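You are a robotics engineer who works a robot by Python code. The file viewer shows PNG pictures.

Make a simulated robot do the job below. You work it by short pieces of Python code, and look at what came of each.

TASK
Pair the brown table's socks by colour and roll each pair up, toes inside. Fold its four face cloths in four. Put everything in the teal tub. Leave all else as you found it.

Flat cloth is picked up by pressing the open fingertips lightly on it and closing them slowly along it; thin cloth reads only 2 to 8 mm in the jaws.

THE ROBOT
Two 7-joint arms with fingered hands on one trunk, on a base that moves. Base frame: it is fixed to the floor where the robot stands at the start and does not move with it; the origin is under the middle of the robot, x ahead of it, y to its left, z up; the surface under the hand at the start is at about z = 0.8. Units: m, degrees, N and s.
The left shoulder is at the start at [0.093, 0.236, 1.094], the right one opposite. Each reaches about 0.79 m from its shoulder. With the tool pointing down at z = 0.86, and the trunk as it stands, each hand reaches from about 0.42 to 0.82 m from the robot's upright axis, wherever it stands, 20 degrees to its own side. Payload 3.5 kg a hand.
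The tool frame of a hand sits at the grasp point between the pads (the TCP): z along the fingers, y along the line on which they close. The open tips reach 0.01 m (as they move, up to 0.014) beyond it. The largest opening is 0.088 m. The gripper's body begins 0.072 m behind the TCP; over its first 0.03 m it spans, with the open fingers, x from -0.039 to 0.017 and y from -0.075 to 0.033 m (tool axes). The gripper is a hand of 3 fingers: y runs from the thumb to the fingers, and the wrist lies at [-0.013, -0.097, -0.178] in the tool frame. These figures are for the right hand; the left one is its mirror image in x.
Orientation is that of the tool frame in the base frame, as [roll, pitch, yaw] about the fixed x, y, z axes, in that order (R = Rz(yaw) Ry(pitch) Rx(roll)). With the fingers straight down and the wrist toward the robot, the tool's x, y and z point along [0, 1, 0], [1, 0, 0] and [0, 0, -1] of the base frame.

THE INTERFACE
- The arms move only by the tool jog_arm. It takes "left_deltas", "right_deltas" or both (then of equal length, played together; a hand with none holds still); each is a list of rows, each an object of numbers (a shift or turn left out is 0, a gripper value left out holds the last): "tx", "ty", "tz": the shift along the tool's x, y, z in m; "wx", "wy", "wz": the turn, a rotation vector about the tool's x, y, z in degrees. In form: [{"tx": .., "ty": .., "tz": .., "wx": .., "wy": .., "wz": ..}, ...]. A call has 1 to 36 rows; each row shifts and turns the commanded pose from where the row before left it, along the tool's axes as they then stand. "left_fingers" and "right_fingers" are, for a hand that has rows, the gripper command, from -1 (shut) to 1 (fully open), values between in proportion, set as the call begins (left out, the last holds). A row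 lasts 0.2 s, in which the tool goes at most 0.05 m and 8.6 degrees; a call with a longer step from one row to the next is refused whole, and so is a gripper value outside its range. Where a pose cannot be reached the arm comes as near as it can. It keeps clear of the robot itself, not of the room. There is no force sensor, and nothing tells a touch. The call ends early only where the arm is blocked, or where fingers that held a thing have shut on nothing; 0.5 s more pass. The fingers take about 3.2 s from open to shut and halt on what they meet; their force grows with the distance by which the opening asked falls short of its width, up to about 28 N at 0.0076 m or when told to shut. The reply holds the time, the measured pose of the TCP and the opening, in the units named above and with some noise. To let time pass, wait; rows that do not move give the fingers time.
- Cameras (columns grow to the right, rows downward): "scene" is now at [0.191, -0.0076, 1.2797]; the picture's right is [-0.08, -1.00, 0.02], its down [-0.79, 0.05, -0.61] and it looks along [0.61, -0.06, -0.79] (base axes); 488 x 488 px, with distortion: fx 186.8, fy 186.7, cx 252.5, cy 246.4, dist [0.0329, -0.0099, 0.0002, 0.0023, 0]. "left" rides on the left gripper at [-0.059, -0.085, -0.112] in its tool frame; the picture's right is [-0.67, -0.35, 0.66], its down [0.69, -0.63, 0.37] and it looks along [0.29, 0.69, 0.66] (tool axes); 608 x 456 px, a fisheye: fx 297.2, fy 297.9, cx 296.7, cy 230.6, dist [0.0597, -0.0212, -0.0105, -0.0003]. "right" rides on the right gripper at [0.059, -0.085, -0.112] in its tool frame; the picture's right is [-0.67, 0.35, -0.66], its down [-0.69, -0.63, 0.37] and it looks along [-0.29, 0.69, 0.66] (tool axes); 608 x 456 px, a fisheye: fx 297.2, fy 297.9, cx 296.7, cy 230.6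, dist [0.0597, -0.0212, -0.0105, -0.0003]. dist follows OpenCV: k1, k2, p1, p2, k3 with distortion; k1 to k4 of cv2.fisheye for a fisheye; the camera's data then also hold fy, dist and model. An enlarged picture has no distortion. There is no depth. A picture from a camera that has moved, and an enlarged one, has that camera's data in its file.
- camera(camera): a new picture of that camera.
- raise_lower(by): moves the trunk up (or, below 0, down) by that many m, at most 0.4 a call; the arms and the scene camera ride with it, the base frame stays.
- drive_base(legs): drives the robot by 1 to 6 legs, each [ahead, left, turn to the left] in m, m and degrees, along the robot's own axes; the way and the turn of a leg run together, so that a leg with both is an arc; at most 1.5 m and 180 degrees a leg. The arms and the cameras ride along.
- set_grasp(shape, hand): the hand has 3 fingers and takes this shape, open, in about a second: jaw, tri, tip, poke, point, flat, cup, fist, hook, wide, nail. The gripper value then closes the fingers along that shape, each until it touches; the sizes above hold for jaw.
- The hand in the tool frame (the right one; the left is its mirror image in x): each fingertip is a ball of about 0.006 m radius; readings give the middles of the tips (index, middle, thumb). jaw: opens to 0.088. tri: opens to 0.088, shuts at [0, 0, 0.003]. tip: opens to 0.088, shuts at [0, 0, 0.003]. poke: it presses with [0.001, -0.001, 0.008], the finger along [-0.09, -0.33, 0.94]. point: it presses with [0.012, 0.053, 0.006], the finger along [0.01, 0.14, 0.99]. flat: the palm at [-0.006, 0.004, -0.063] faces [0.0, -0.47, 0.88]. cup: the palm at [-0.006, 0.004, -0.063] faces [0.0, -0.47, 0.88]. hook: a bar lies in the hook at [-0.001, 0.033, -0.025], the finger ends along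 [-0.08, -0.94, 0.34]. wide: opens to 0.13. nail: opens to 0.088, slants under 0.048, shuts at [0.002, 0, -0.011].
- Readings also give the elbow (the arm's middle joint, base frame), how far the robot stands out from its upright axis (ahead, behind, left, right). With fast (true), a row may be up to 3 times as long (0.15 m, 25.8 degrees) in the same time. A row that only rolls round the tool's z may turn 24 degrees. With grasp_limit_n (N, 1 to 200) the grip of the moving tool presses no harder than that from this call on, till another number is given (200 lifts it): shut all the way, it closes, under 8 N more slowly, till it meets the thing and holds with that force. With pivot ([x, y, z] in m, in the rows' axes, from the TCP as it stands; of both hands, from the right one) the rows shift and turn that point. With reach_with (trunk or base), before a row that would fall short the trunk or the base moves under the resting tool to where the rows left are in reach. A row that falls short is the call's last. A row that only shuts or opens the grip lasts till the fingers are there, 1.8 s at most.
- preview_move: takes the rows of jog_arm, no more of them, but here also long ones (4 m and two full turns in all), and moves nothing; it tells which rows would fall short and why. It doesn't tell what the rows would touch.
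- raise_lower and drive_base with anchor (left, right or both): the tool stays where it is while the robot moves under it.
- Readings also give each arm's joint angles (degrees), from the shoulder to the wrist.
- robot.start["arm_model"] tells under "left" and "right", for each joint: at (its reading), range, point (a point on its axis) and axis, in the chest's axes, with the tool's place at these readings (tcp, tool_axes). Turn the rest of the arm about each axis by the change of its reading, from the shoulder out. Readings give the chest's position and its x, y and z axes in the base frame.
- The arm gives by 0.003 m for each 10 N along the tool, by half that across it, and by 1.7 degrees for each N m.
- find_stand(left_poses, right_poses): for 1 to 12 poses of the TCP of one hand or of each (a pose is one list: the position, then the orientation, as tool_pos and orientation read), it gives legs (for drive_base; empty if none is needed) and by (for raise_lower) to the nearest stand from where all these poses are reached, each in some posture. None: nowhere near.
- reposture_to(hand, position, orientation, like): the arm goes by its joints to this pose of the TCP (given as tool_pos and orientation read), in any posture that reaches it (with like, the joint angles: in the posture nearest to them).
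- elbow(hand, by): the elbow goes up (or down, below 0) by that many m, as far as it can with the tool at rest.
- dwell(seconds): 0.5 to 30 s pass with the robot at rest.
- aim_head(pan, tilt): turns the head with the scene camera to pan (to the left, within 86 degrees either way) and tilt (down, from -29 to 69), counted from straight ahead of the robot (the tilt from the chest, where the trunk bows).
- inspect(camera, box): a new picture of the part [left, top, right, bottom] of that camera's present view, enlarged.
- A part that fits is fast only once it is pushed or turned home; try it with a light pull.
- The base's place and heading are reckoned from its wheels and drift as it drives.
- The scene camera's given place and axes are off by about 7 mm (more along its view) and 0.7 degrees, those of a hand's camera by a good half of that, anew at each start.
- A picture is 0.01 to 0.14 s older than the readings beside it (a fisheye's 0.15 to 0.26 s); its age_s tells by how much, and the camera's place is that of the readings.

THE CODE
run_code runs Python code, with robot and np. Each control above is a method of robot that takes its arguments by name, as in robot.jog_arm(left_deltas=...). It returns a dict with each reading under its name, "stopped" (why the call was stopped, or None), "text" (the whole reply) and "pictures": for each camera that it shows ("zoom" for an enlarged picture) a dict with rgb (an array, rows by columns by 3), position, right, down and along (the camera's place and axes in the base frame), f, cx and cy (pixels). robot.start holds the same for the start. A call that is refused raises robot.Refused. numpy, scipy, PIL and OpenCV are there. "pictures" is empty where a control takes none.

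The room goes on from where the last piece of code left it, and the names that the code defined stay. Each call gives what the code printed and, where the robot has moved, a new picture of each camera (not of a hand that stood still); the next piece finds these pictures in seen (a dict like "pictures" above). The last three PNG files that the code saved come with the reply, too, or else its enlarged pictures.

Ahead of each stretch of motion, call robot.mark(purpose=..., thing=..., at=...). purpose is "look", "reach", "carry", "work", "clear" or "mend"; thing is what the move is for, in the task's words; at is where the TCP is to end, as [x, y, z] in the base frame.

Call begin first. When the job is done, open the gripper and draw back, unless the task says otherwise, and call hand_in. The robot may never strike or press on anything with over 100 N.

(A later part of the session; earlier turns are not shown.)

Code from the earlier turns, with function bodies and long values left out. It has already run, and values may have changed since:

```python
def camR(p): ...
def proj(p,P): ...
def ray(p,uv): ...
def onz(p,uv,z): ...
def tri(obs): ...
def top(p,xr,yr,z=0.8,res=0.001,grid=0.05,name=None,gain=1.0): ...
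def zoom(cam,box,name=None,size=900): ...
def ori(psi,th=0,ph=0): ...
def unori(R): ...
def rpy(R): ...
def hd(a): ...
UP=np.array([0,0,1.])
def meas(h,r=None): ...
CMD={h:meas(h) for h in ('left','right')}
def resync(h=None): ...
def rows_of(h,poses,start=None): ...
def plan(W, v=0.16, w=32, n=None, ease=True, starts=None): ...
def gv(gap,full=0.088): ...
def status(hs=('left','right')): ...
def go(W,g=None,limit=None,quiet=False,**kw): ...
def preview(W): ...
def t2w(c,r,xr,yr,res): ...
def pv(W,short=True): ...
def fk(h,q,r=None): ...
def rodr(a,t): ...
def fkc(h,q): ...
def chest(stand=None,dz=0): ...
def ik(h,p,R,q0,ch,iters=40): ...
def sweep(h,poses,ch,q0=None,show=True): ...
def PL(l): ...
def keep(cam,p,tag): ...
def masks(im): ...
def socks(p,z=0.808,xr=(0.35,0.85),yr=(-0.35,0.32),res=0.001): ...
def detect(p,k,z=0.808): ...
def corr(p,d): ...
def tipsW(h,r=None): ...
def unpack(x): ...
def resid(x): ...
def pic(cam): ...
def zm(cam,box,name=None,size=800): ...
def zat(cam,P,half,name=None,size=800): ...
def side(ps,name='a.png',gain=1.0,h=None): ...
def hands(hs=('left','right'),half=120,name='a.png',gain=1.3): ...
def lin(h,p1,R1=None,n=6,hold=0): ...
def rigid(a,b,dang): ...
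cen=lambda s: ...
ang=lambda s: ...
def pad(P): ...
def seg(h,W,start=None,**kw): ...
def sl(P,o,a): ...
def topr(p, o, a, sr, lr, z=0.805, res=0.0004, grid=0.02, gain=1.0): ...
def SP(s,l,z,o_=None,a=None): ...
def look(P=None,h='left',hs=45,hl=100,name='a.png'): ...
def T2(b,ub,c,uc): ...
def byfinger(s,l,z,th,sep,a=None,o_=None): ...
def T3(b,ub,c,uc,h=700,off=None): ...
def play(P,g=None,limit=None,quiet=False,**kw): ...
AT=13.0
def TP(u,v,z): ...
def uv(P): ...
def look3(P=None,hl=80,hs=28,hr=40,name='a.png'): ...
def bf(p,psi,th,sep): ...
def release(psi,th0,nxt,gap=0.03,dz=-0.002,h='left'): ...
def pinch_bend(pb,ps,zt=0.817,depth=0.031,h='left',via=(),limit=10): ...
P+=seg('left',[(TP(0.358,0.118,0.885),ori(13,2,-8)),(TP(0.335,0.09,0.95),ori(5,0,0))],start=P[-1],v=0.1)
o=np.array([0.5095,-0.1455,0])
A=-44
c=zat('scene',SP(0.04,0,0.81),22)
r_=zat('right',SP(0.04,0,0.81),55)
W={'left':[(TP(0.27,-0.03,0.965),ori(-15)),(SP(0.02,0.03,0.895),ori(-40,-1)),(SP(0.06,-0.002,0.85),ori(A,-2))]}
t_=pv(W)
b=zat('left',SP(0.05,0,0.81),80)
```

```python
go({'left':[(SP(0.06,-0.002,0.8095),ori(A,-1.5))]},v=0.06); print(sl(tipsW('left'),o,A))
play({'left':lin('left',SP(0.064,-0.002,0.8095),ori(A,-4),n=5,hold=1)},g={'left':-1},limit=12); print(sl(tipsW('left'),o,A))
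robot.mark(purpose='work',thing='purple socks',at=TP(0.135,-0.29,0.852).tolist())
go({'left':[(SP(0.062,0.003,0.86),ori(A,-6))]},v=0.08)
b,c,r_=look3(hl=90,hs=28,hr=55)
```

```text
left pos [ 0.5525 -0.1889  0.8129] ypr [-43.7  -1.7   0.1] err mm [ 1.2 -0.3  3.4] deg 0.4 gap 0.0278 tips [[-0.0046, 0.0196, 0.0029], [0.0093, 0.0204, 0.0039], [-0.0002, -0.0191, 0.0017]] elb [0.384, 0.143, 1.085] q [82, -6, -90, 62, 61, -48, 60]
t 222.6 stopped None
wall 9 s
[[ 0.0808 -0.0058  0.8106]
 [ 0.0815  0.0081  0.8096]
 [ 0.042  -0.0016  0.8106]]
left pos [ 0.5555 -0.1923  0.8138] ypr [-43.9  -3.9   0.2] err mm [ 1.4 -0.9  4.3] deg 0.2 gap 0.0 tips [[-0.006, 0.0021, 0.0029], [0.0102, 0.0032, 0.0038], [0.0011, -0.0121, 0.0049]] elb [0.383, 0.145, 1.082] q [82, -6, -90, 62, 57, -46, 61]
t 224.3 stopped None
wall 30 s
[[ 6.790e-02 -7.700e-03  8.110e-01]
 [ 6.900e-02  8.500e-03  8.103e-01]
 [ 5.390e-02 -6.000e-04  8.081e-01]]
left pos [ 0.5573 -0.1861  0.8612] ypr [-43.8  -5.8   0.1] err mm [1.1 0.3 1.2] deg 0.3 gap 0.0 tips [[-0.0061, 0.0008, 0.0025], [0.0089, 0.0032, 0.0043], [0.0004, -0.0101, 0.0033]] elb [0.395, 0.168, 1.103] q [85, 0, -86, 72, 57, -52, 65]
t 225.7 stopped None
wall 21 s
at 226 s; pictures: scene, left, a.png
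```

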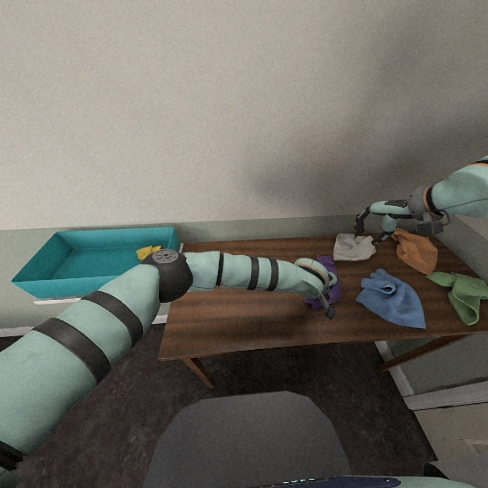

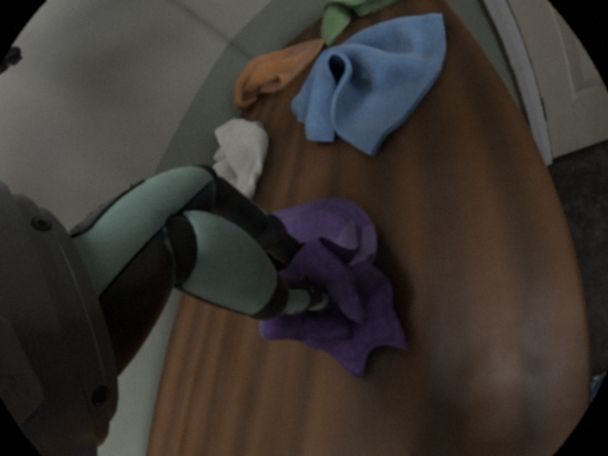

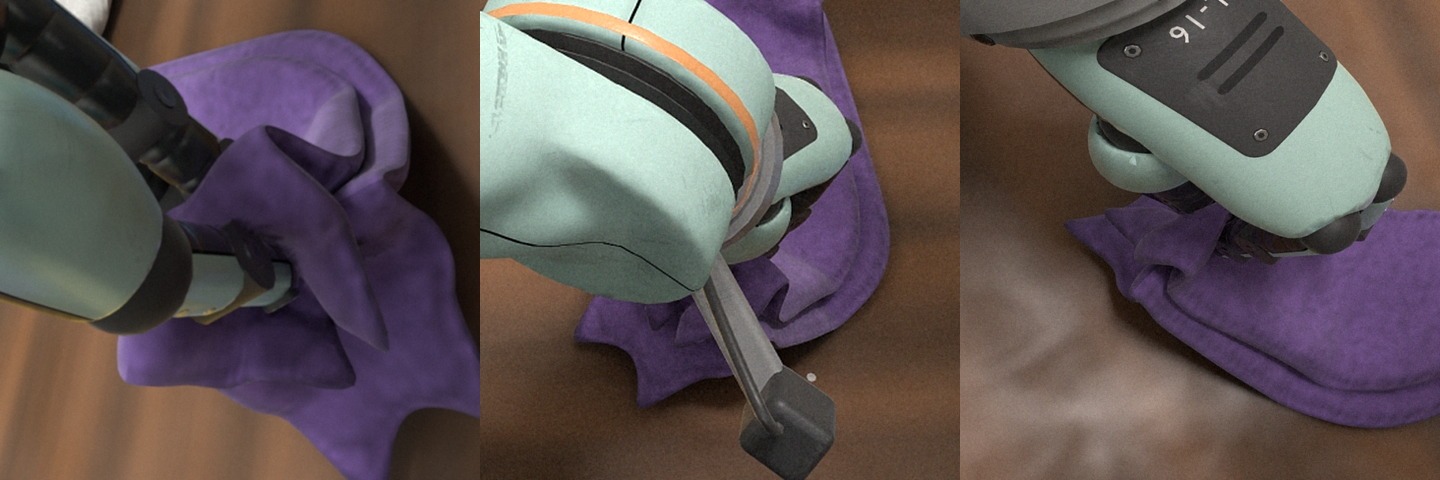

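```python
W={'left':[((0.545,-0.09,0.96),ori(-46,-8)),((0.50,0.08,1.045),ori(-50,-10)),(TP(0.12,-0.06,1.065),ori(-57,-10))]}
t_=pv(W); print(t_)
go(W,v=0.15)
b=zat('left',meas('left')[0]-0.1*UP,120); c=zat('scene',meas('left')[0]-0.1*UP,55); side([b,c],'a.png',1.4,h=550)
```

```text
every row is in reach
left pos [0.4546 0.2262 1.0666] ypr [-56.9 -10.1   0.3] err mm [-1.8  0.7  1.6] deg 0.4 gap 0.0 tips [[-0.0061, 0.0008, 0.0025], [0.0089, 0.0032, 0.0043], [0.0004, -0.0101, 0.0033]] elb [0.16, 0.504, 1.252] q [80, 92, -68, 127, 130, -45, -13]
t 229.7 stopped None
wall 59 s
at 230 s; pictures: scene, left, a.png
```

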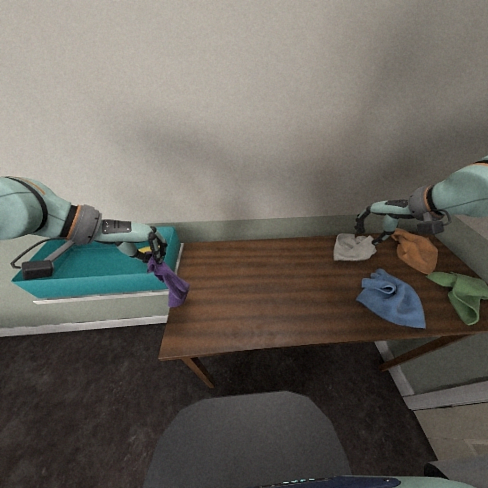

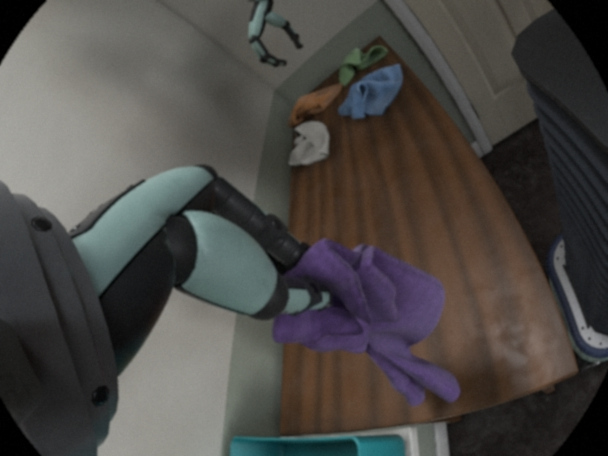

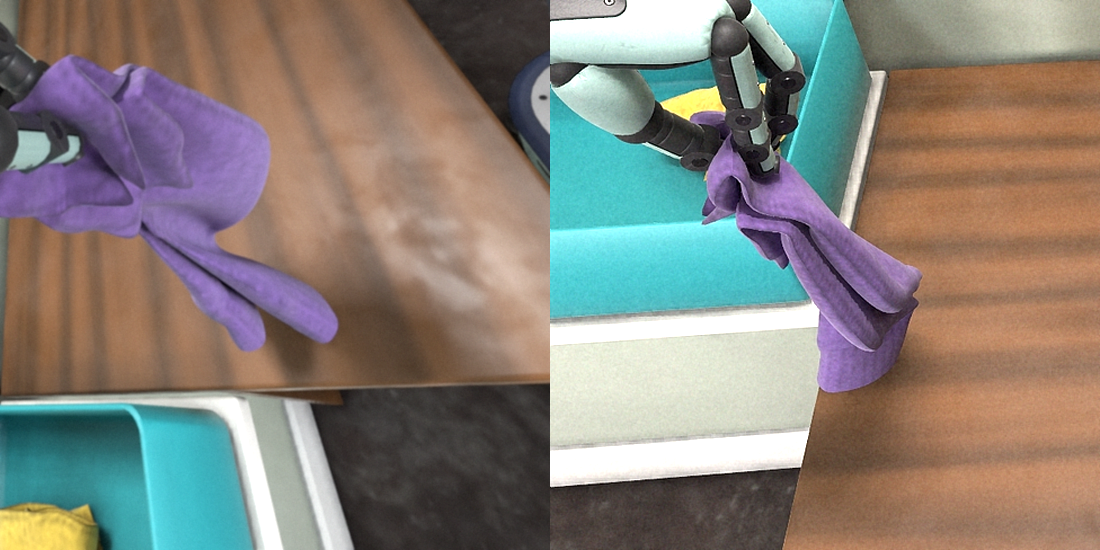

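```python
W={'left':[(TP(0.085,0.035,1.045),ori(-68,-12)),(TP(0.075,0.055,0.97),ori(-70,-12)),(TP(0.075,0.04,0.882),ori(-72,-12)),(TP(0.08,-0.03,0.86),ori(-75,-12)),(TP(0.085,-0.125,0.86),ori(-72,-12)),(TP(0.10,-0.24,0.858),ori(-60,-12)),(TP(0.155,-0.39,0.856),ori(-45,-16))]}
t_=pv(W); print(t_)
if 'every row' in t_:
    go(W,v=[0.14,0.14,0.14,0.09,0.075,0.08,0.11])
    c=zat('scene',TP(0.1,-0.26,0.81),55); r_=zat('right',TP(0.1,-0.28,0.81),110); b=pic('left')
    side([topr(x,TP(0,0,0),AT,(-0.0,0.22),(-0.45,-0.1),z=0.808,res=0.0005) for x in (c,r_)],'a.png',1.2)
```

```text
every row is in reach
left pos [ 0.5651 -0.0882  0.8572] ypr [-44.8 -15.9   0.1] err mm [ 0.3 -0.1  1.2] deg 0.2 gap 0.0 tips [[-0.0061, 0.0008, 0.0025], [0.0089, 0.0032, 0.0043], [0.0004, -0.0101, 0.0033]] elb [0.341, 0.278, 1.004] q [58, 16, -67, 92, 42, -54, 47]
t 239.9 stopped None
wall 98 s
at 240 s; pictures: scene, left, a.png
```

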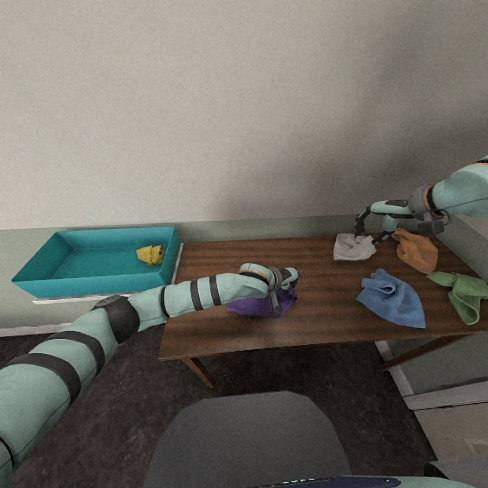

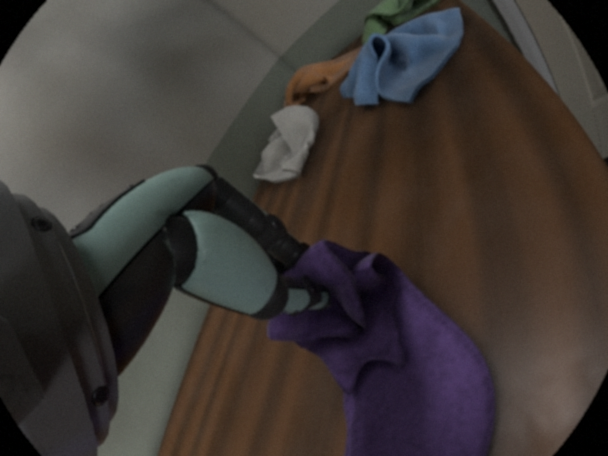

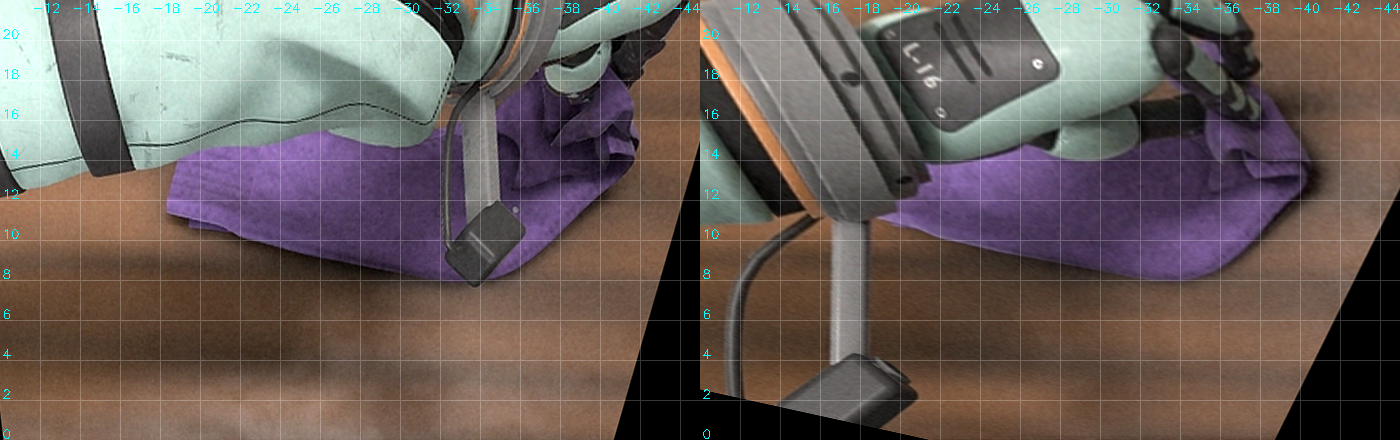

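```python
o=CMD['left'][0].copy(); o[2]=0; A=-36
robot.mark(purpose='work',thing='purple socks',at=SP(-0.06,0,0.825).tolist())
W={'left':[(SP(-0.012,-0.002,0.882),ori(-45,-37)),(SP(-0.012,-0.002,0.858),ori(-45,-38))]}
t_=pv(W); print(t_); go(W,v=0.05)
b,c,r_=look3(meas('left')[0]-0.02*UP,hl=90,hs=25,hr=55)
```

```text
every row is in reach
left pos [ 0.554  -0.0827  0.8592] ypr [-44.7 -37.9  -0. ] err mm [0.1 0.  1.2] deg 0.3 gap 0.0 tips [[-0.0061, 0.0008, 0.0025], [0.0089, 0.0032, 0.0043], [0.0008, -0.0085, 0.0033]] elb [0.266, 0.295, 0.938] q [40, 17, -61, 97, 10, -29, 44]
t 241.7 stopped None
wall 26 s
at 242 s; pictures: scene, left, a.png
```

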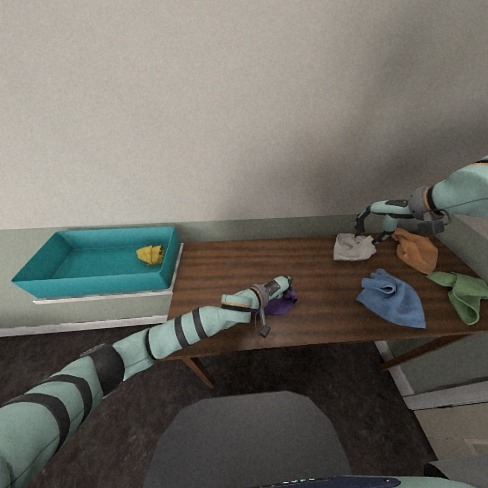

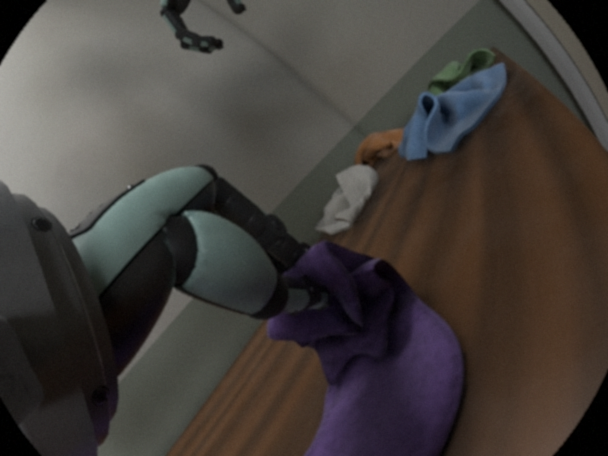

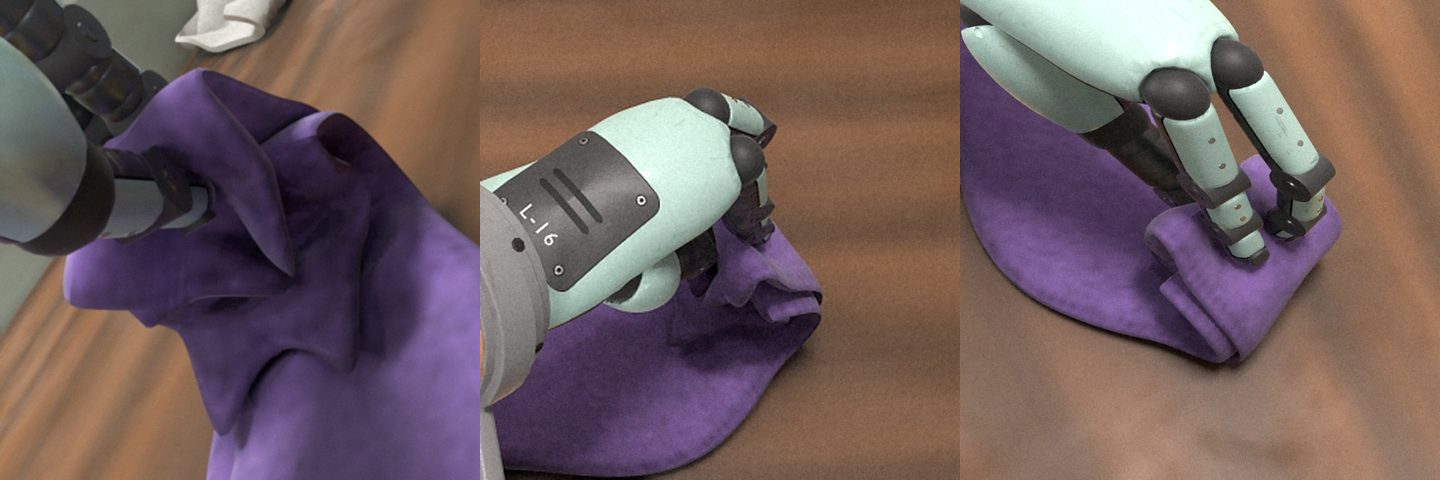

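```python
W={'left':[(SP(-0.03,-0.002,0.85),ori(-47,-38)),(SP(-0.05,0.0,0.836),ori(-50,-38)),(SP(-0.062,0.002,0.826),ori(-52,-38))]}
t_=pv(W); print(t_); go(W,v=0.045); print(sl(tipsW('left'),o,A))
b,c,r_=look3(meas('left')[0],hl=90,hs=25,hr=55)
```

```text
every row is in reach
left pos [ 0.5159 -0.0501  0.8274] ypr [-51.6 -38.    0. ] err mm [ 0.1 -0.   1.4] deg 0.4 gap 0.0 tips [[-0.0061, 0.0008, 0.0025], [0.0089, 0.0032, 0.0043], [0.0008, -0.0085, 0.0033]] elb [0.25, 0.341, 0.947] q [39, 27, -66, 100, 10, -17, 40]
t 243.9 stopped None
wall 28 s
[[-0.0614 -0.0044  0.8259]
 [-0.0545  0.0092  0.826 ]
 [-0.0662  0.0041  0.8196]]
at 244 s; pictures: scene, left, a.png
```

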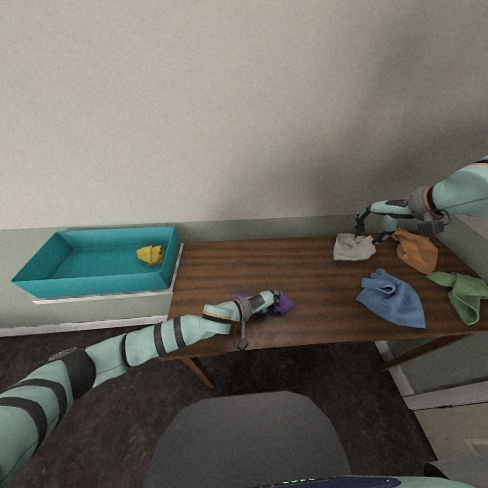

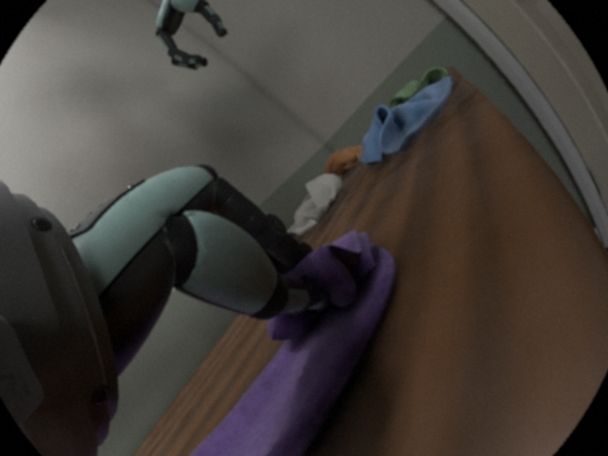

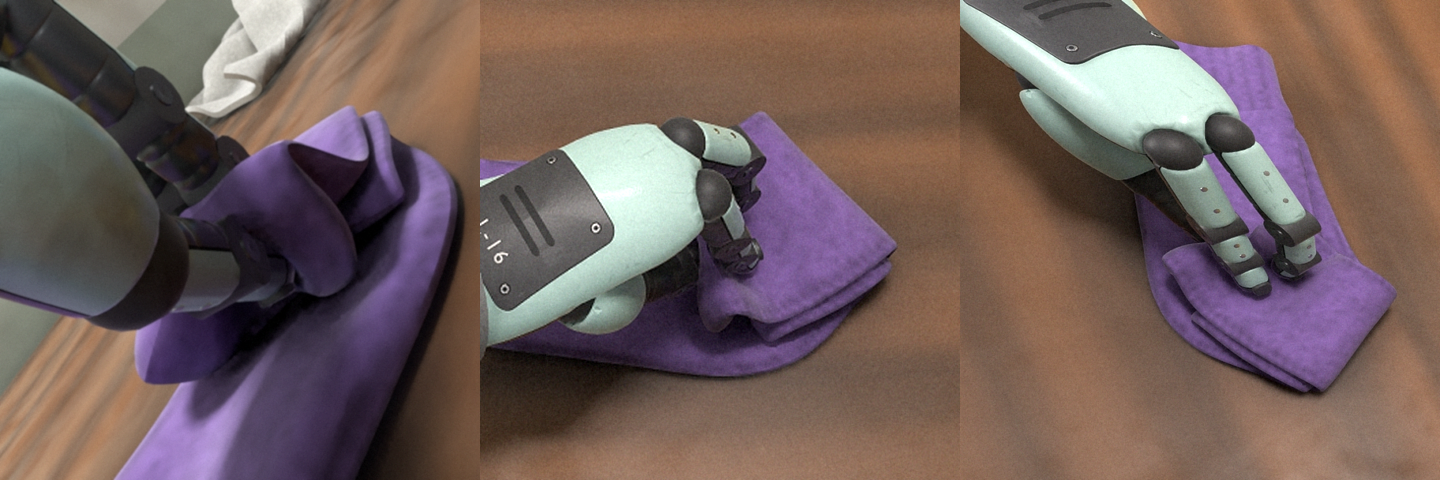

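```python
release(-52,-38,[(SP(-0.035,0.0,0.858),ori(-42,10))],gap=0.031)
b,c,r_=look3(SP(-0.05,0,0.812),hl=90,hs=25,hr=50)
side([topr(x,o,A,(-0.14,0.02),(-0.06,0.1),z=0.815,res=0.0004,gain=1.3) for x in (c,r_,b)],'b.png',1.0)
```

```text
left pos [ 0.5367 -0.0671  0.8595] ypr [-41.9   9.9  -0. ] err mm [0.3 0.5 1.5] deg 0.1 gap 0.0316 tips [[-0.0046, 0.021, 0.003], [0.0092, 0.0218, 0.0035], [0.0006, -0.022, 0.0019]] elb [0.3991, 0.252, 1.111] q [82, 16, -82, 87, 77, -68, 59]
t 246.5 stopped None
wall 33 s
at 246 s; pictures: scene, left, a.png, b.png
```

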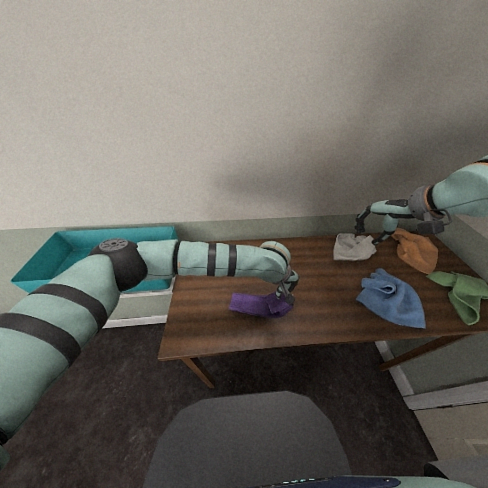

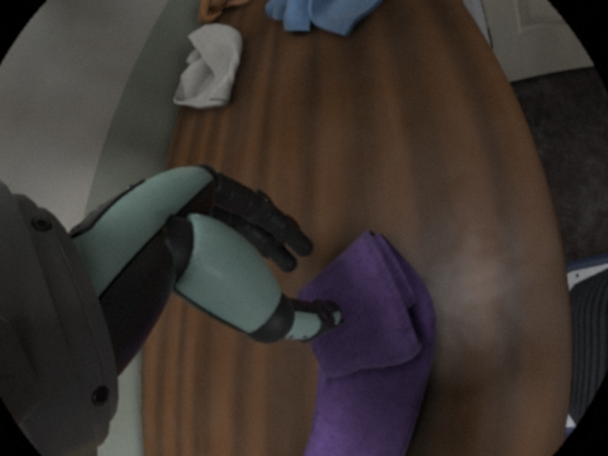

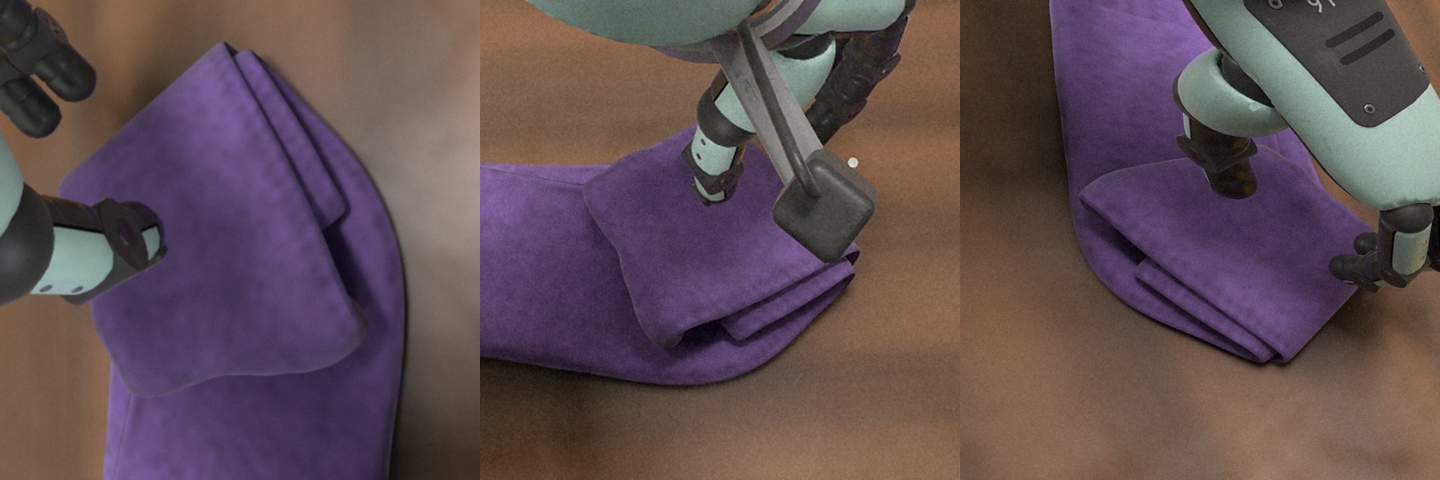

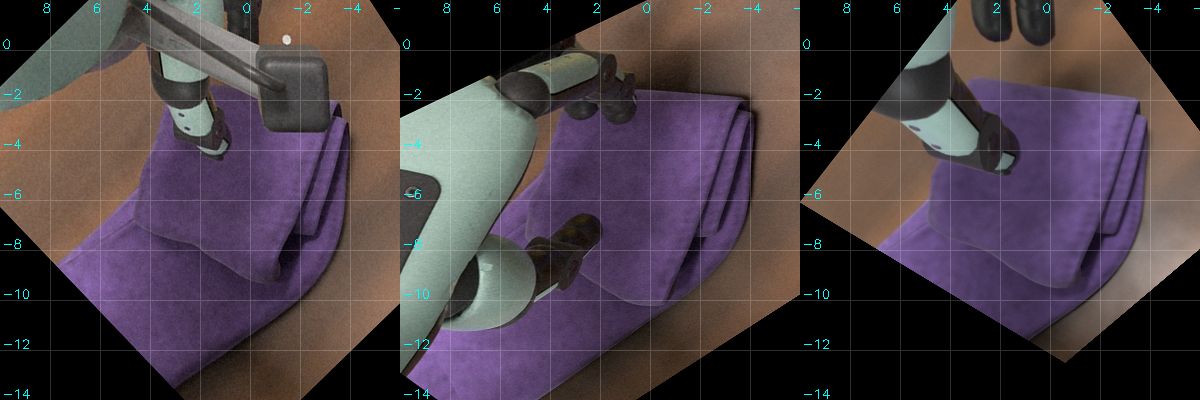

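```python
robot.mark(purpose='work',thing='purple socks',at=SP(-0.119,0.044,0.828).tolist())
tp=pinch_bend(SP(-0.017,-0.001,0),-46,zt=0.817,depth=0.034); print(sl(tp,o,A))
W={'left':[(SP(-0.047,0.003,0.843),ori(-50,8)),(SP(-0.075,0.014,0.864),ori(-62,-18)),(SP(-0.089,0.022,0.854),ori(-72,-36))]}
t_=pv(W); print(t_); go(W,v=0.07,w=38)
b,c,r_=look3(meas('left')[0]-0.015*UP,hl=90,hs=28,hr=50)
```

```text
left pos [ 0.5372 -0.0652  0.8172] ypr [-45.7  24.7   0.2] err mm [ 0.3 -0.2  1.7] deg 0.3 gap 0.0 tips [[-0.0044, 0.0075, 0.0049], [0.0103, 0.0032, 0.005], [-0.0007, -0.0142, 0.0039]] elb [0.397, 0.196, 1.098] q [83, 4, -84, 66, 94, -76, 44]
t 249.4 stopped None
wall 27 s
[[-0.0318 -0.0028  0.8096]
 [-0.0332  0.0124  0.8114]
 [-0.0502  0.0041  0.8196]]
every row is in reach
left pos [ 0.5055 -0.018   0.8553] ypr [-71.8 -35.9   0.2] err mm [-0.2  0.   1.3] deg 0.4 gap 0.0 tips [[-0.0067, 0.0045, 0.0039], [0.0062, 0.003, 0.005], [-0.0009, -0.0131, 0.0034]] elb [0.344, 0.378, 1.093] q [72, 39, -98, 98, 52, 14, 7]
t 252.1 stopped None
wall 33 s
at 253 s; pictures: scene, left, a.png
```

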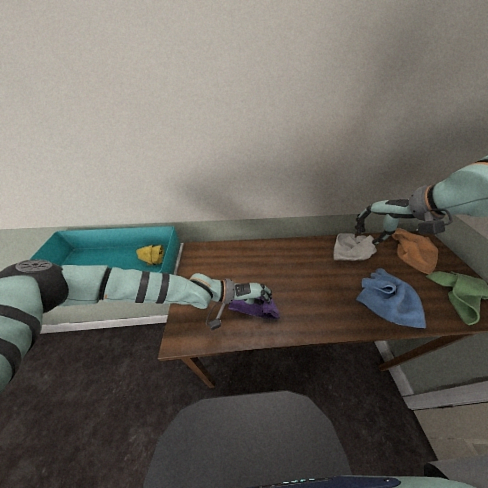

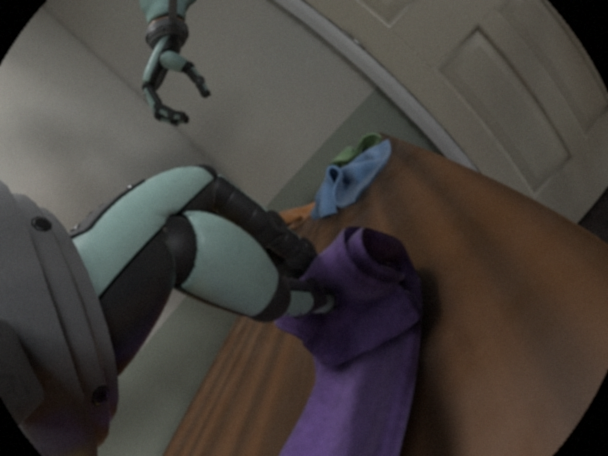

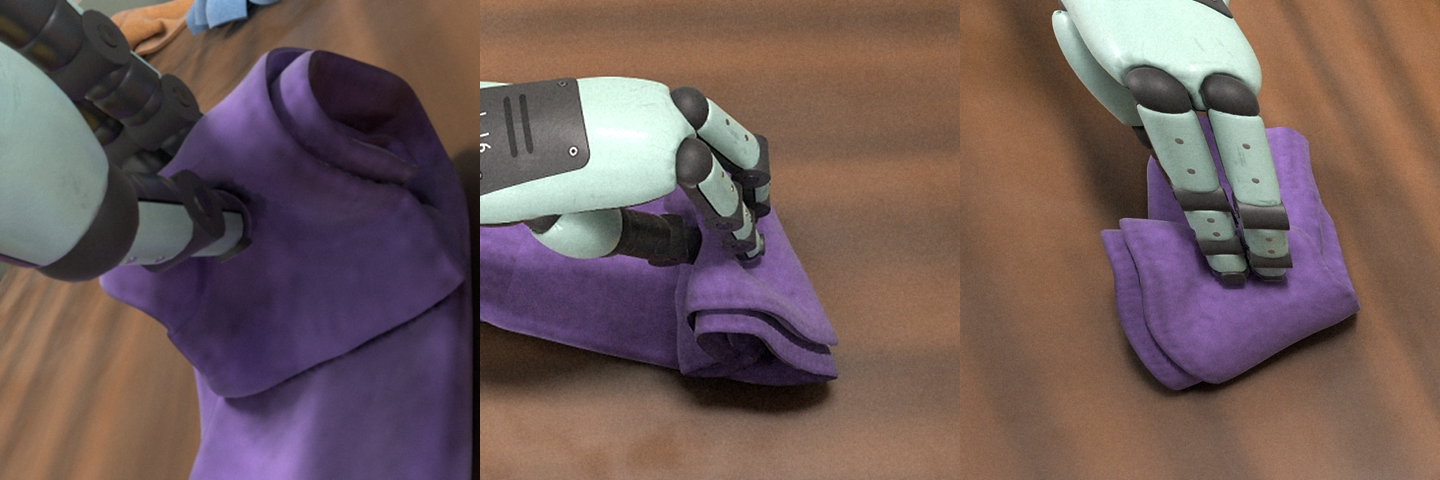

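```python
W={'left':[(SP(-0.105,0.033,0.843),ori(-79,-38)),(SP(-0.118,0.045,0.829),ori(-85,-38))]}
t_=pv(W); print(t_); go(W,v=0.045)
b,c,r_=look3(meas('left')[0],hl=90,hs=28,hr=50,name='c.png')
nx=SP(-0.098,0.022,0.863)
o=TP(0.115,-0.30,0); A=-88
print(pv({'left':[(nx,ori(-75,0)),(nx,ori(-75,10)),(nx-0.045*UP,ori(-75,26))]}))
release(-85,-38,[(nx,ori(-76,10))],gap=0.034)
b,c,r_=look3(SP(-0.02,0,0.812),hl=100,hs=30,hr=55)
side([topr(x,o,A,(-0.14,0.06),(-0.06,0.07),z=0.812,res=0.0004,gain=1.3) for x in (c,r_,b)],'b.png',1.0)
```

```text
every row is in reach
left pos [0.4956 0.0174 0.8303] ypr [-84.6 -38.1   0. ] err mm [-0.1 -0.2  1.3] deg 0.4 gap 0.0 tips [[-0.0067, 0.0045, 0.0039], [0.0062, 0.003, 0.005], [-0.0015, -0.0137, 0.004]] elb [0.367, 0.357, 1.124] q [82, 36, -116, 86, 30, 44, 16]
t 254.7 stopped None
wall 18 s
every row is in reach
left pos [ 0.4982 -0.0127  0.8641] ypr [-75.8  10.2   0.1] err mm [-0.2  0.   1.1] deg 0.3 gap 0.034 tips [[-0.005, 0.0229, 0.0039], [0.0096, 0.0223, 0.0025], [0.0, -0.024, 0.0018]] elb [0.397, 0.194, 1.291] q [121, 14, -131, 96, -19, 9, 127]
t 259.2 stopped None
wall 32 s
at 259 s; pictures: scene, left, c.png, a.png, b.png
```

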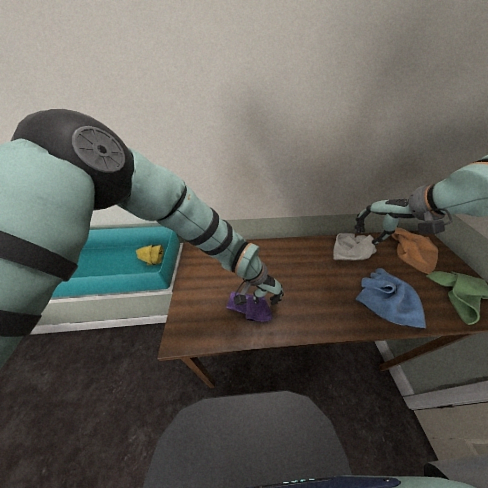

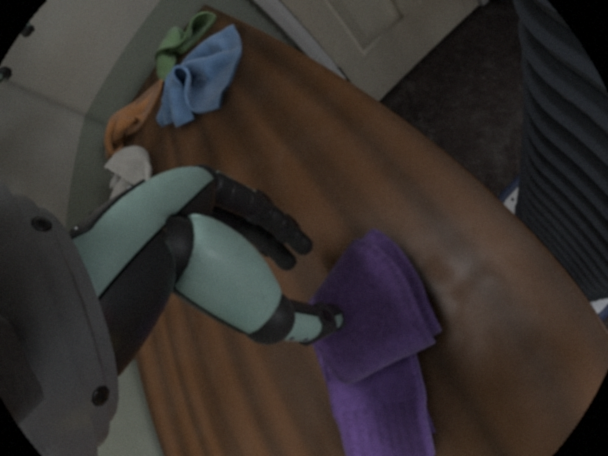

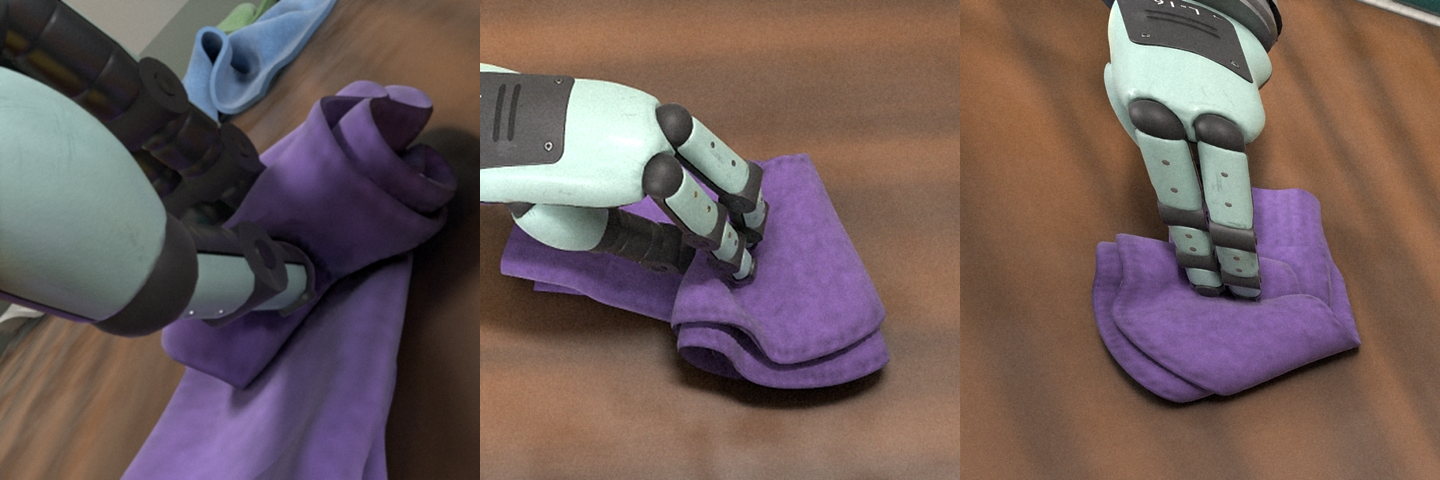

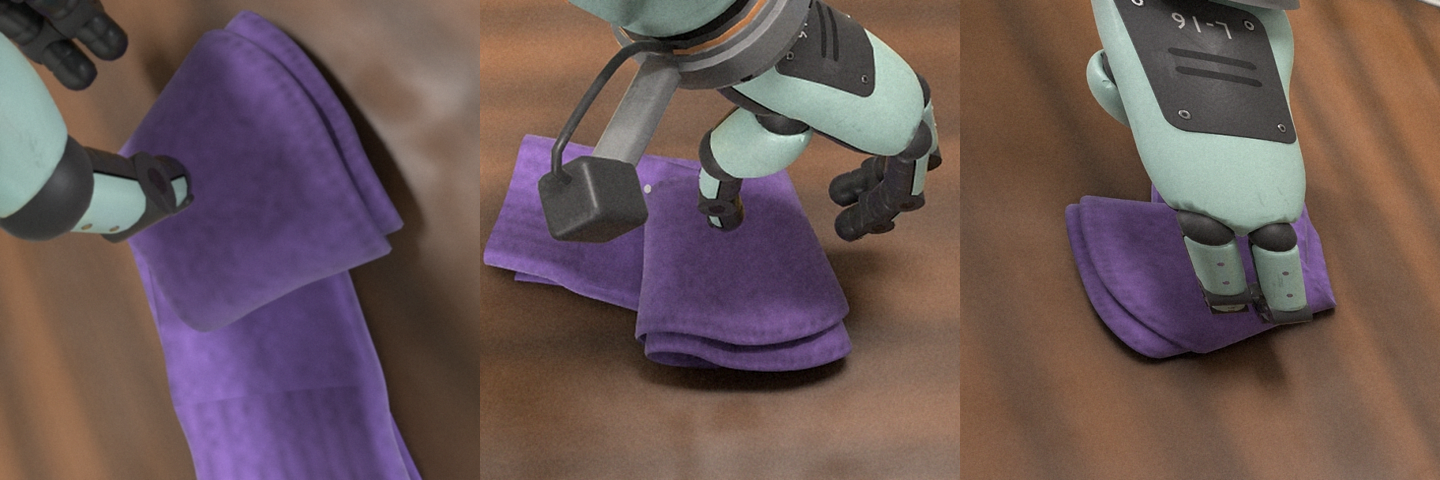

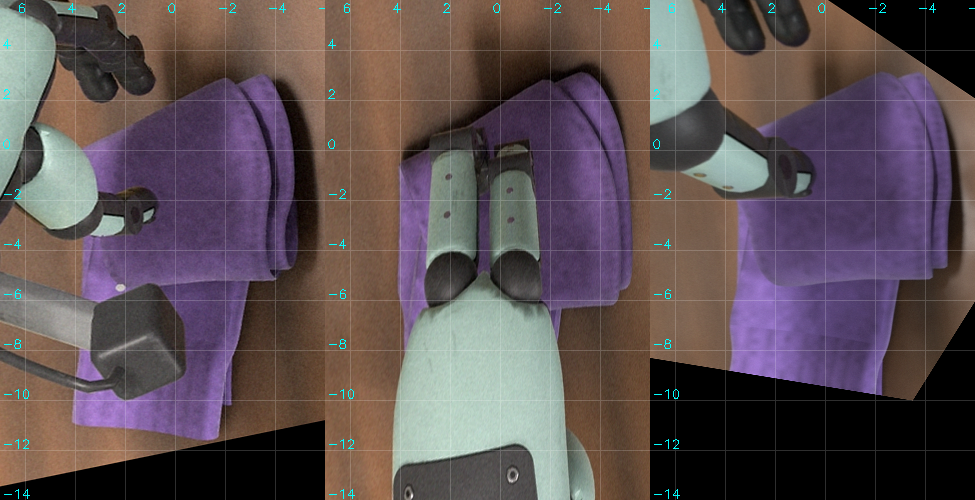

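```python
ps=-66; pb=SP(0.016,-0.002,0)
f0=np.r_[pb[:2],0.8072]+0.012*hd(ps); p1,R1=bf(f0,ps,12,0.05); p2,R2=bf(f0-0.028*hd(ps),ps,26,0.017)
W4={'left':[(SP(-0.018,-0.003,0.844),ori(-70,8)),(SP(-0.048,0.0,0.865),ori(-79,-18)),(SP(-0.064,0.003,0.855),ori(-88,-36))]}
W5={'left':[(SP(-0.08,0.005,0.843),ori(-93,-38)),(SP(-0.094,0.007,0.83),ori(-96,-38))]}
print(pv({'left':[(p1,R1),(p2,R2)]+W4['left']+W5['left']}))
out=sweep('left',[(p1,R1),(p2,R2)]+W4['left']+W5['left'],chest(),q0=[77,16,-74,80,100,-82,20])
print(uv(out[-1][2][3:6]),out[-1][2][3:6,2])
```

```text
every row is in reach
l [ 0.499 -0.015  0.815] [-66.  12.  -0.] err 0.000 [67, 22, -74, 91, 81, -71, 23] elb [0.36 0.3  1.04] wr [0.49 0.04 1.01]
l [ 0.495 -0.005  0.814] [-66.  26.   0.] err 0.000 [73, 16, -77, 84, 91, -85, 28] elb [0.38 0.26 1.06] wr [0.5  0.01 1.02]
l [0.502 0.008 0.844] [-70.   8.   0.] err 0.000 [65, 28, -68, 97, 86, -72, 15] elb [0.35 0.33 1.05] wr [0.49 0.08 1.03]
l [0.504 0.039 0.865] [-79. -18.   0.] err 0.000 [48, 36, -53, 99, 104, -57, -28] elb [0.28 0.38 1.  ] wr [0.49 0.19 1.  ]
l [0.506 0.055 0.855] [-88. -36.   0.] err 0.000 [32, 19, -24, 83, 123, -88, -50] elb [0.24 0.31 0.93] wr [0.51 0.24 0.94]
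l [0.508 0.071 0.843] [-93. -38.   0.] err 0.000 [33, 12, -15, 74, 127, -105, -50] elb [0.24 0.28 0.92] wr [0.53 0.26 0.92]
l [0.509 0.085 0.83 ] [-96. -38.   0.] err 0.000 [35, 11, -13, 68, 130, -113, -51] elb [0.25 0.28 0.93] wr [0.54 0.27 0.91]
[[-0.064  0.04 ]
 [ 0.027  0.021]
 [ 0.212 -0.037]] [0.92624471 0.90251243 0.91035771]
at 259 s; pictures: scene
```

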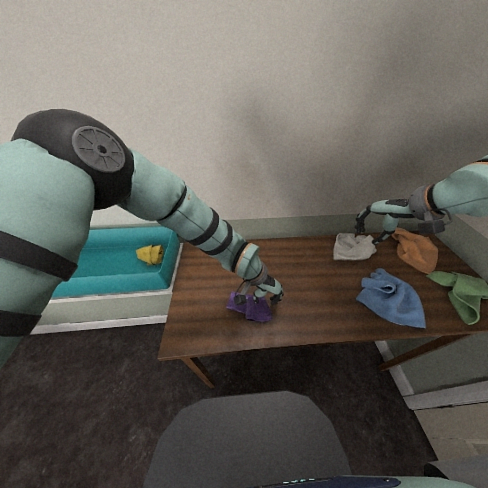

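```python
robot.mark(purpose='work',thing='purple socks',at=SP(-0.026,0.012,0.83).tolist())
tp=pinch_bend(pb,ps,zt=0.818,depth=0.036); print(sl(tp,o,A))
W={'left':[(SP(0.0,0.002,0.845),ori(-66,8)),(SP(0.016,0.01,0.864),ori(-72,-18)),(SP(0.006,0.012,0.856),ori(-80,-36))]}
t_=pv(W); print(t_); go(W,v=0.07,w=38)
b,c,r_=look3(meas('left')[0]-0.015*UP,hl=100,hs=30,hr=55)
```

```text
left pos [ 0.4961 -0.0082  0.8176] ypr [-65.7  23.3   0. ] err mm [ 0.7 -2.2  2. ] deg 2.3 gap 0.0019 tips [[-0.0066, 0.0034, 0.0036], [0.0083, 0.0039, 0.0045], [0.0004, -0.0181, 0.0034]] elb [0.397, 0.138, 1.261] q [120, 2, -136, 86, -42, 18, 162]
t 262.9 stopped None
wall 25 s
[[ 0.0025 -0.0149  0.8129]
 [-0.0031 -0.001   0.8119]
 [-0.0183 -0.0158  0.8216]]
every row is in reach
left pos [ 0.5184 -0.0147  0.8578] ypr [-80.2 -37.8   1.1] err mm [0.7 0.3 1.8] deg 2.1 gap 0.0 tips [[-0.0049, 0.0055, 0.0041], [0.0108, 0.0037, 0.0049], [-0.0015, -0.0135, 0.0036]] elb [0.2959, 0.369, 1.005] q [52, 34, -66, 89, -57, 34, 88]
t 265.4 stopped None
wall 31 s
at 266 s; pictures: scene, left, a.png
```

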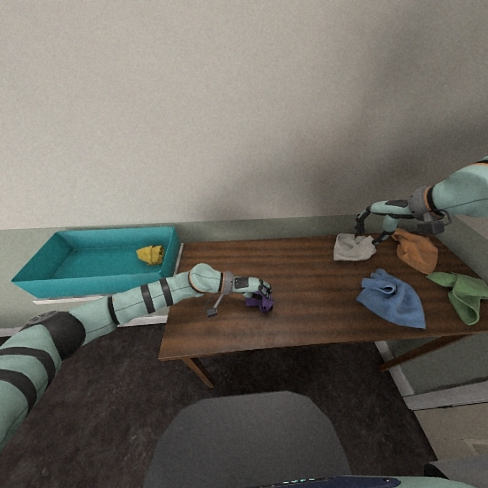

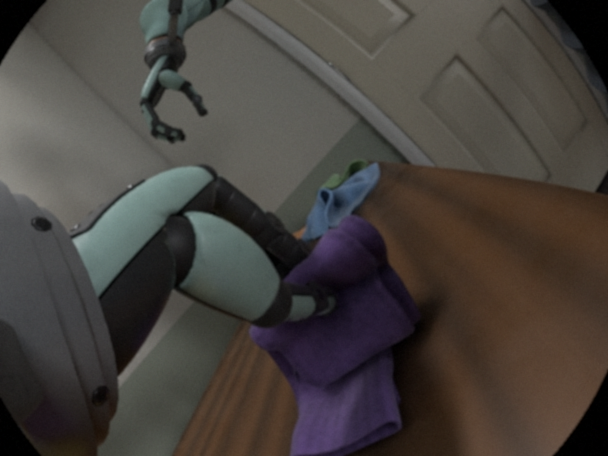

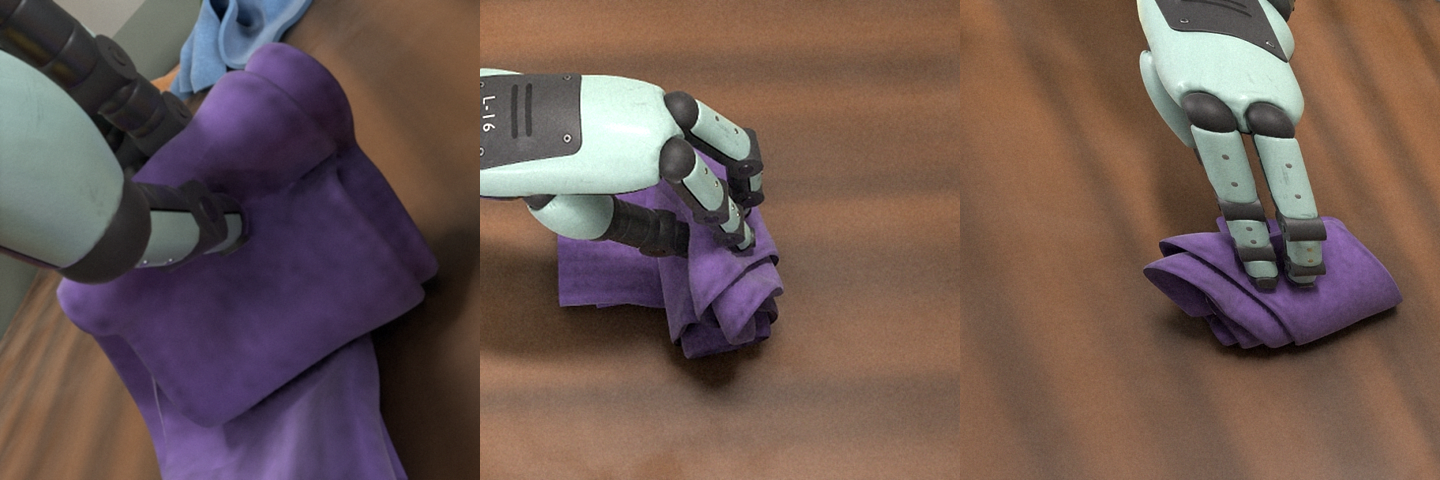

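```python
CMD['left']=(meas('left')[0]-[0,0,0.0012],meas('left')[1])
W={'left':[(SP(-0.012,0.014,0.846),ori(-84,-39)),(SP(-0.034,0.016,0.83),ori(-87,-38))]}
t_=pv(W); print(t_); go(W,v=0.045)
b,c,r_=look3(meas('left')[0],hl=100,hs=30,hr=55,name='c.png')
release(-87,-38,[(SP(-0.02,0.012,0.87),ori(-80,-2))],gap=0.037)
b,c,r_=look3(SP(-0.02,0.01,0.812),hl=100,hs=25,hr=50)
side([topr(x,o,A,(-0.09,0.06),(-0.06,0.08),z=0.812,res=0.0004,gain=1.3) for x in (c,r_,b)],'b.png',1.0)
```

```text
every row is in reach
left pos [0.5201 0.0244 0.8317] ypr [-86.8 -38.3  -0.4] err mm [-0.2 -0.7  1.7] deg 0.4 gap 0.0 tips [[-0.0036, 0.0054, 0.004], [0.0108, 0.0037, 0.0049], [-0.0015, -0.0135, 0.0036]] elb [0.294, 0.365, 1.0] q [50, 32, -64, 77, -55, 54, 70]
t 267.3 stopped None
wall 44 s
left pos [0.5161 0.0104 0.8719] ypr [-80.2  -2.2  -0.2] err mm [-0.7 -0.6  1.9] deg 0.3 gap 0.037 tips [[-0.0047, 0.0234, 0.0037], [0.0093, 0.0255, 0.0029], [-0.0002, -0.0261, 0.003]] elb [0.379, 0.346, 1.16] q [87, 36, -94, 96, -89, 35, 146]
t 270.0 stopped None
wall 52 s
at 270 s; pictures: scene, left, c.png, a.png, b.png
```

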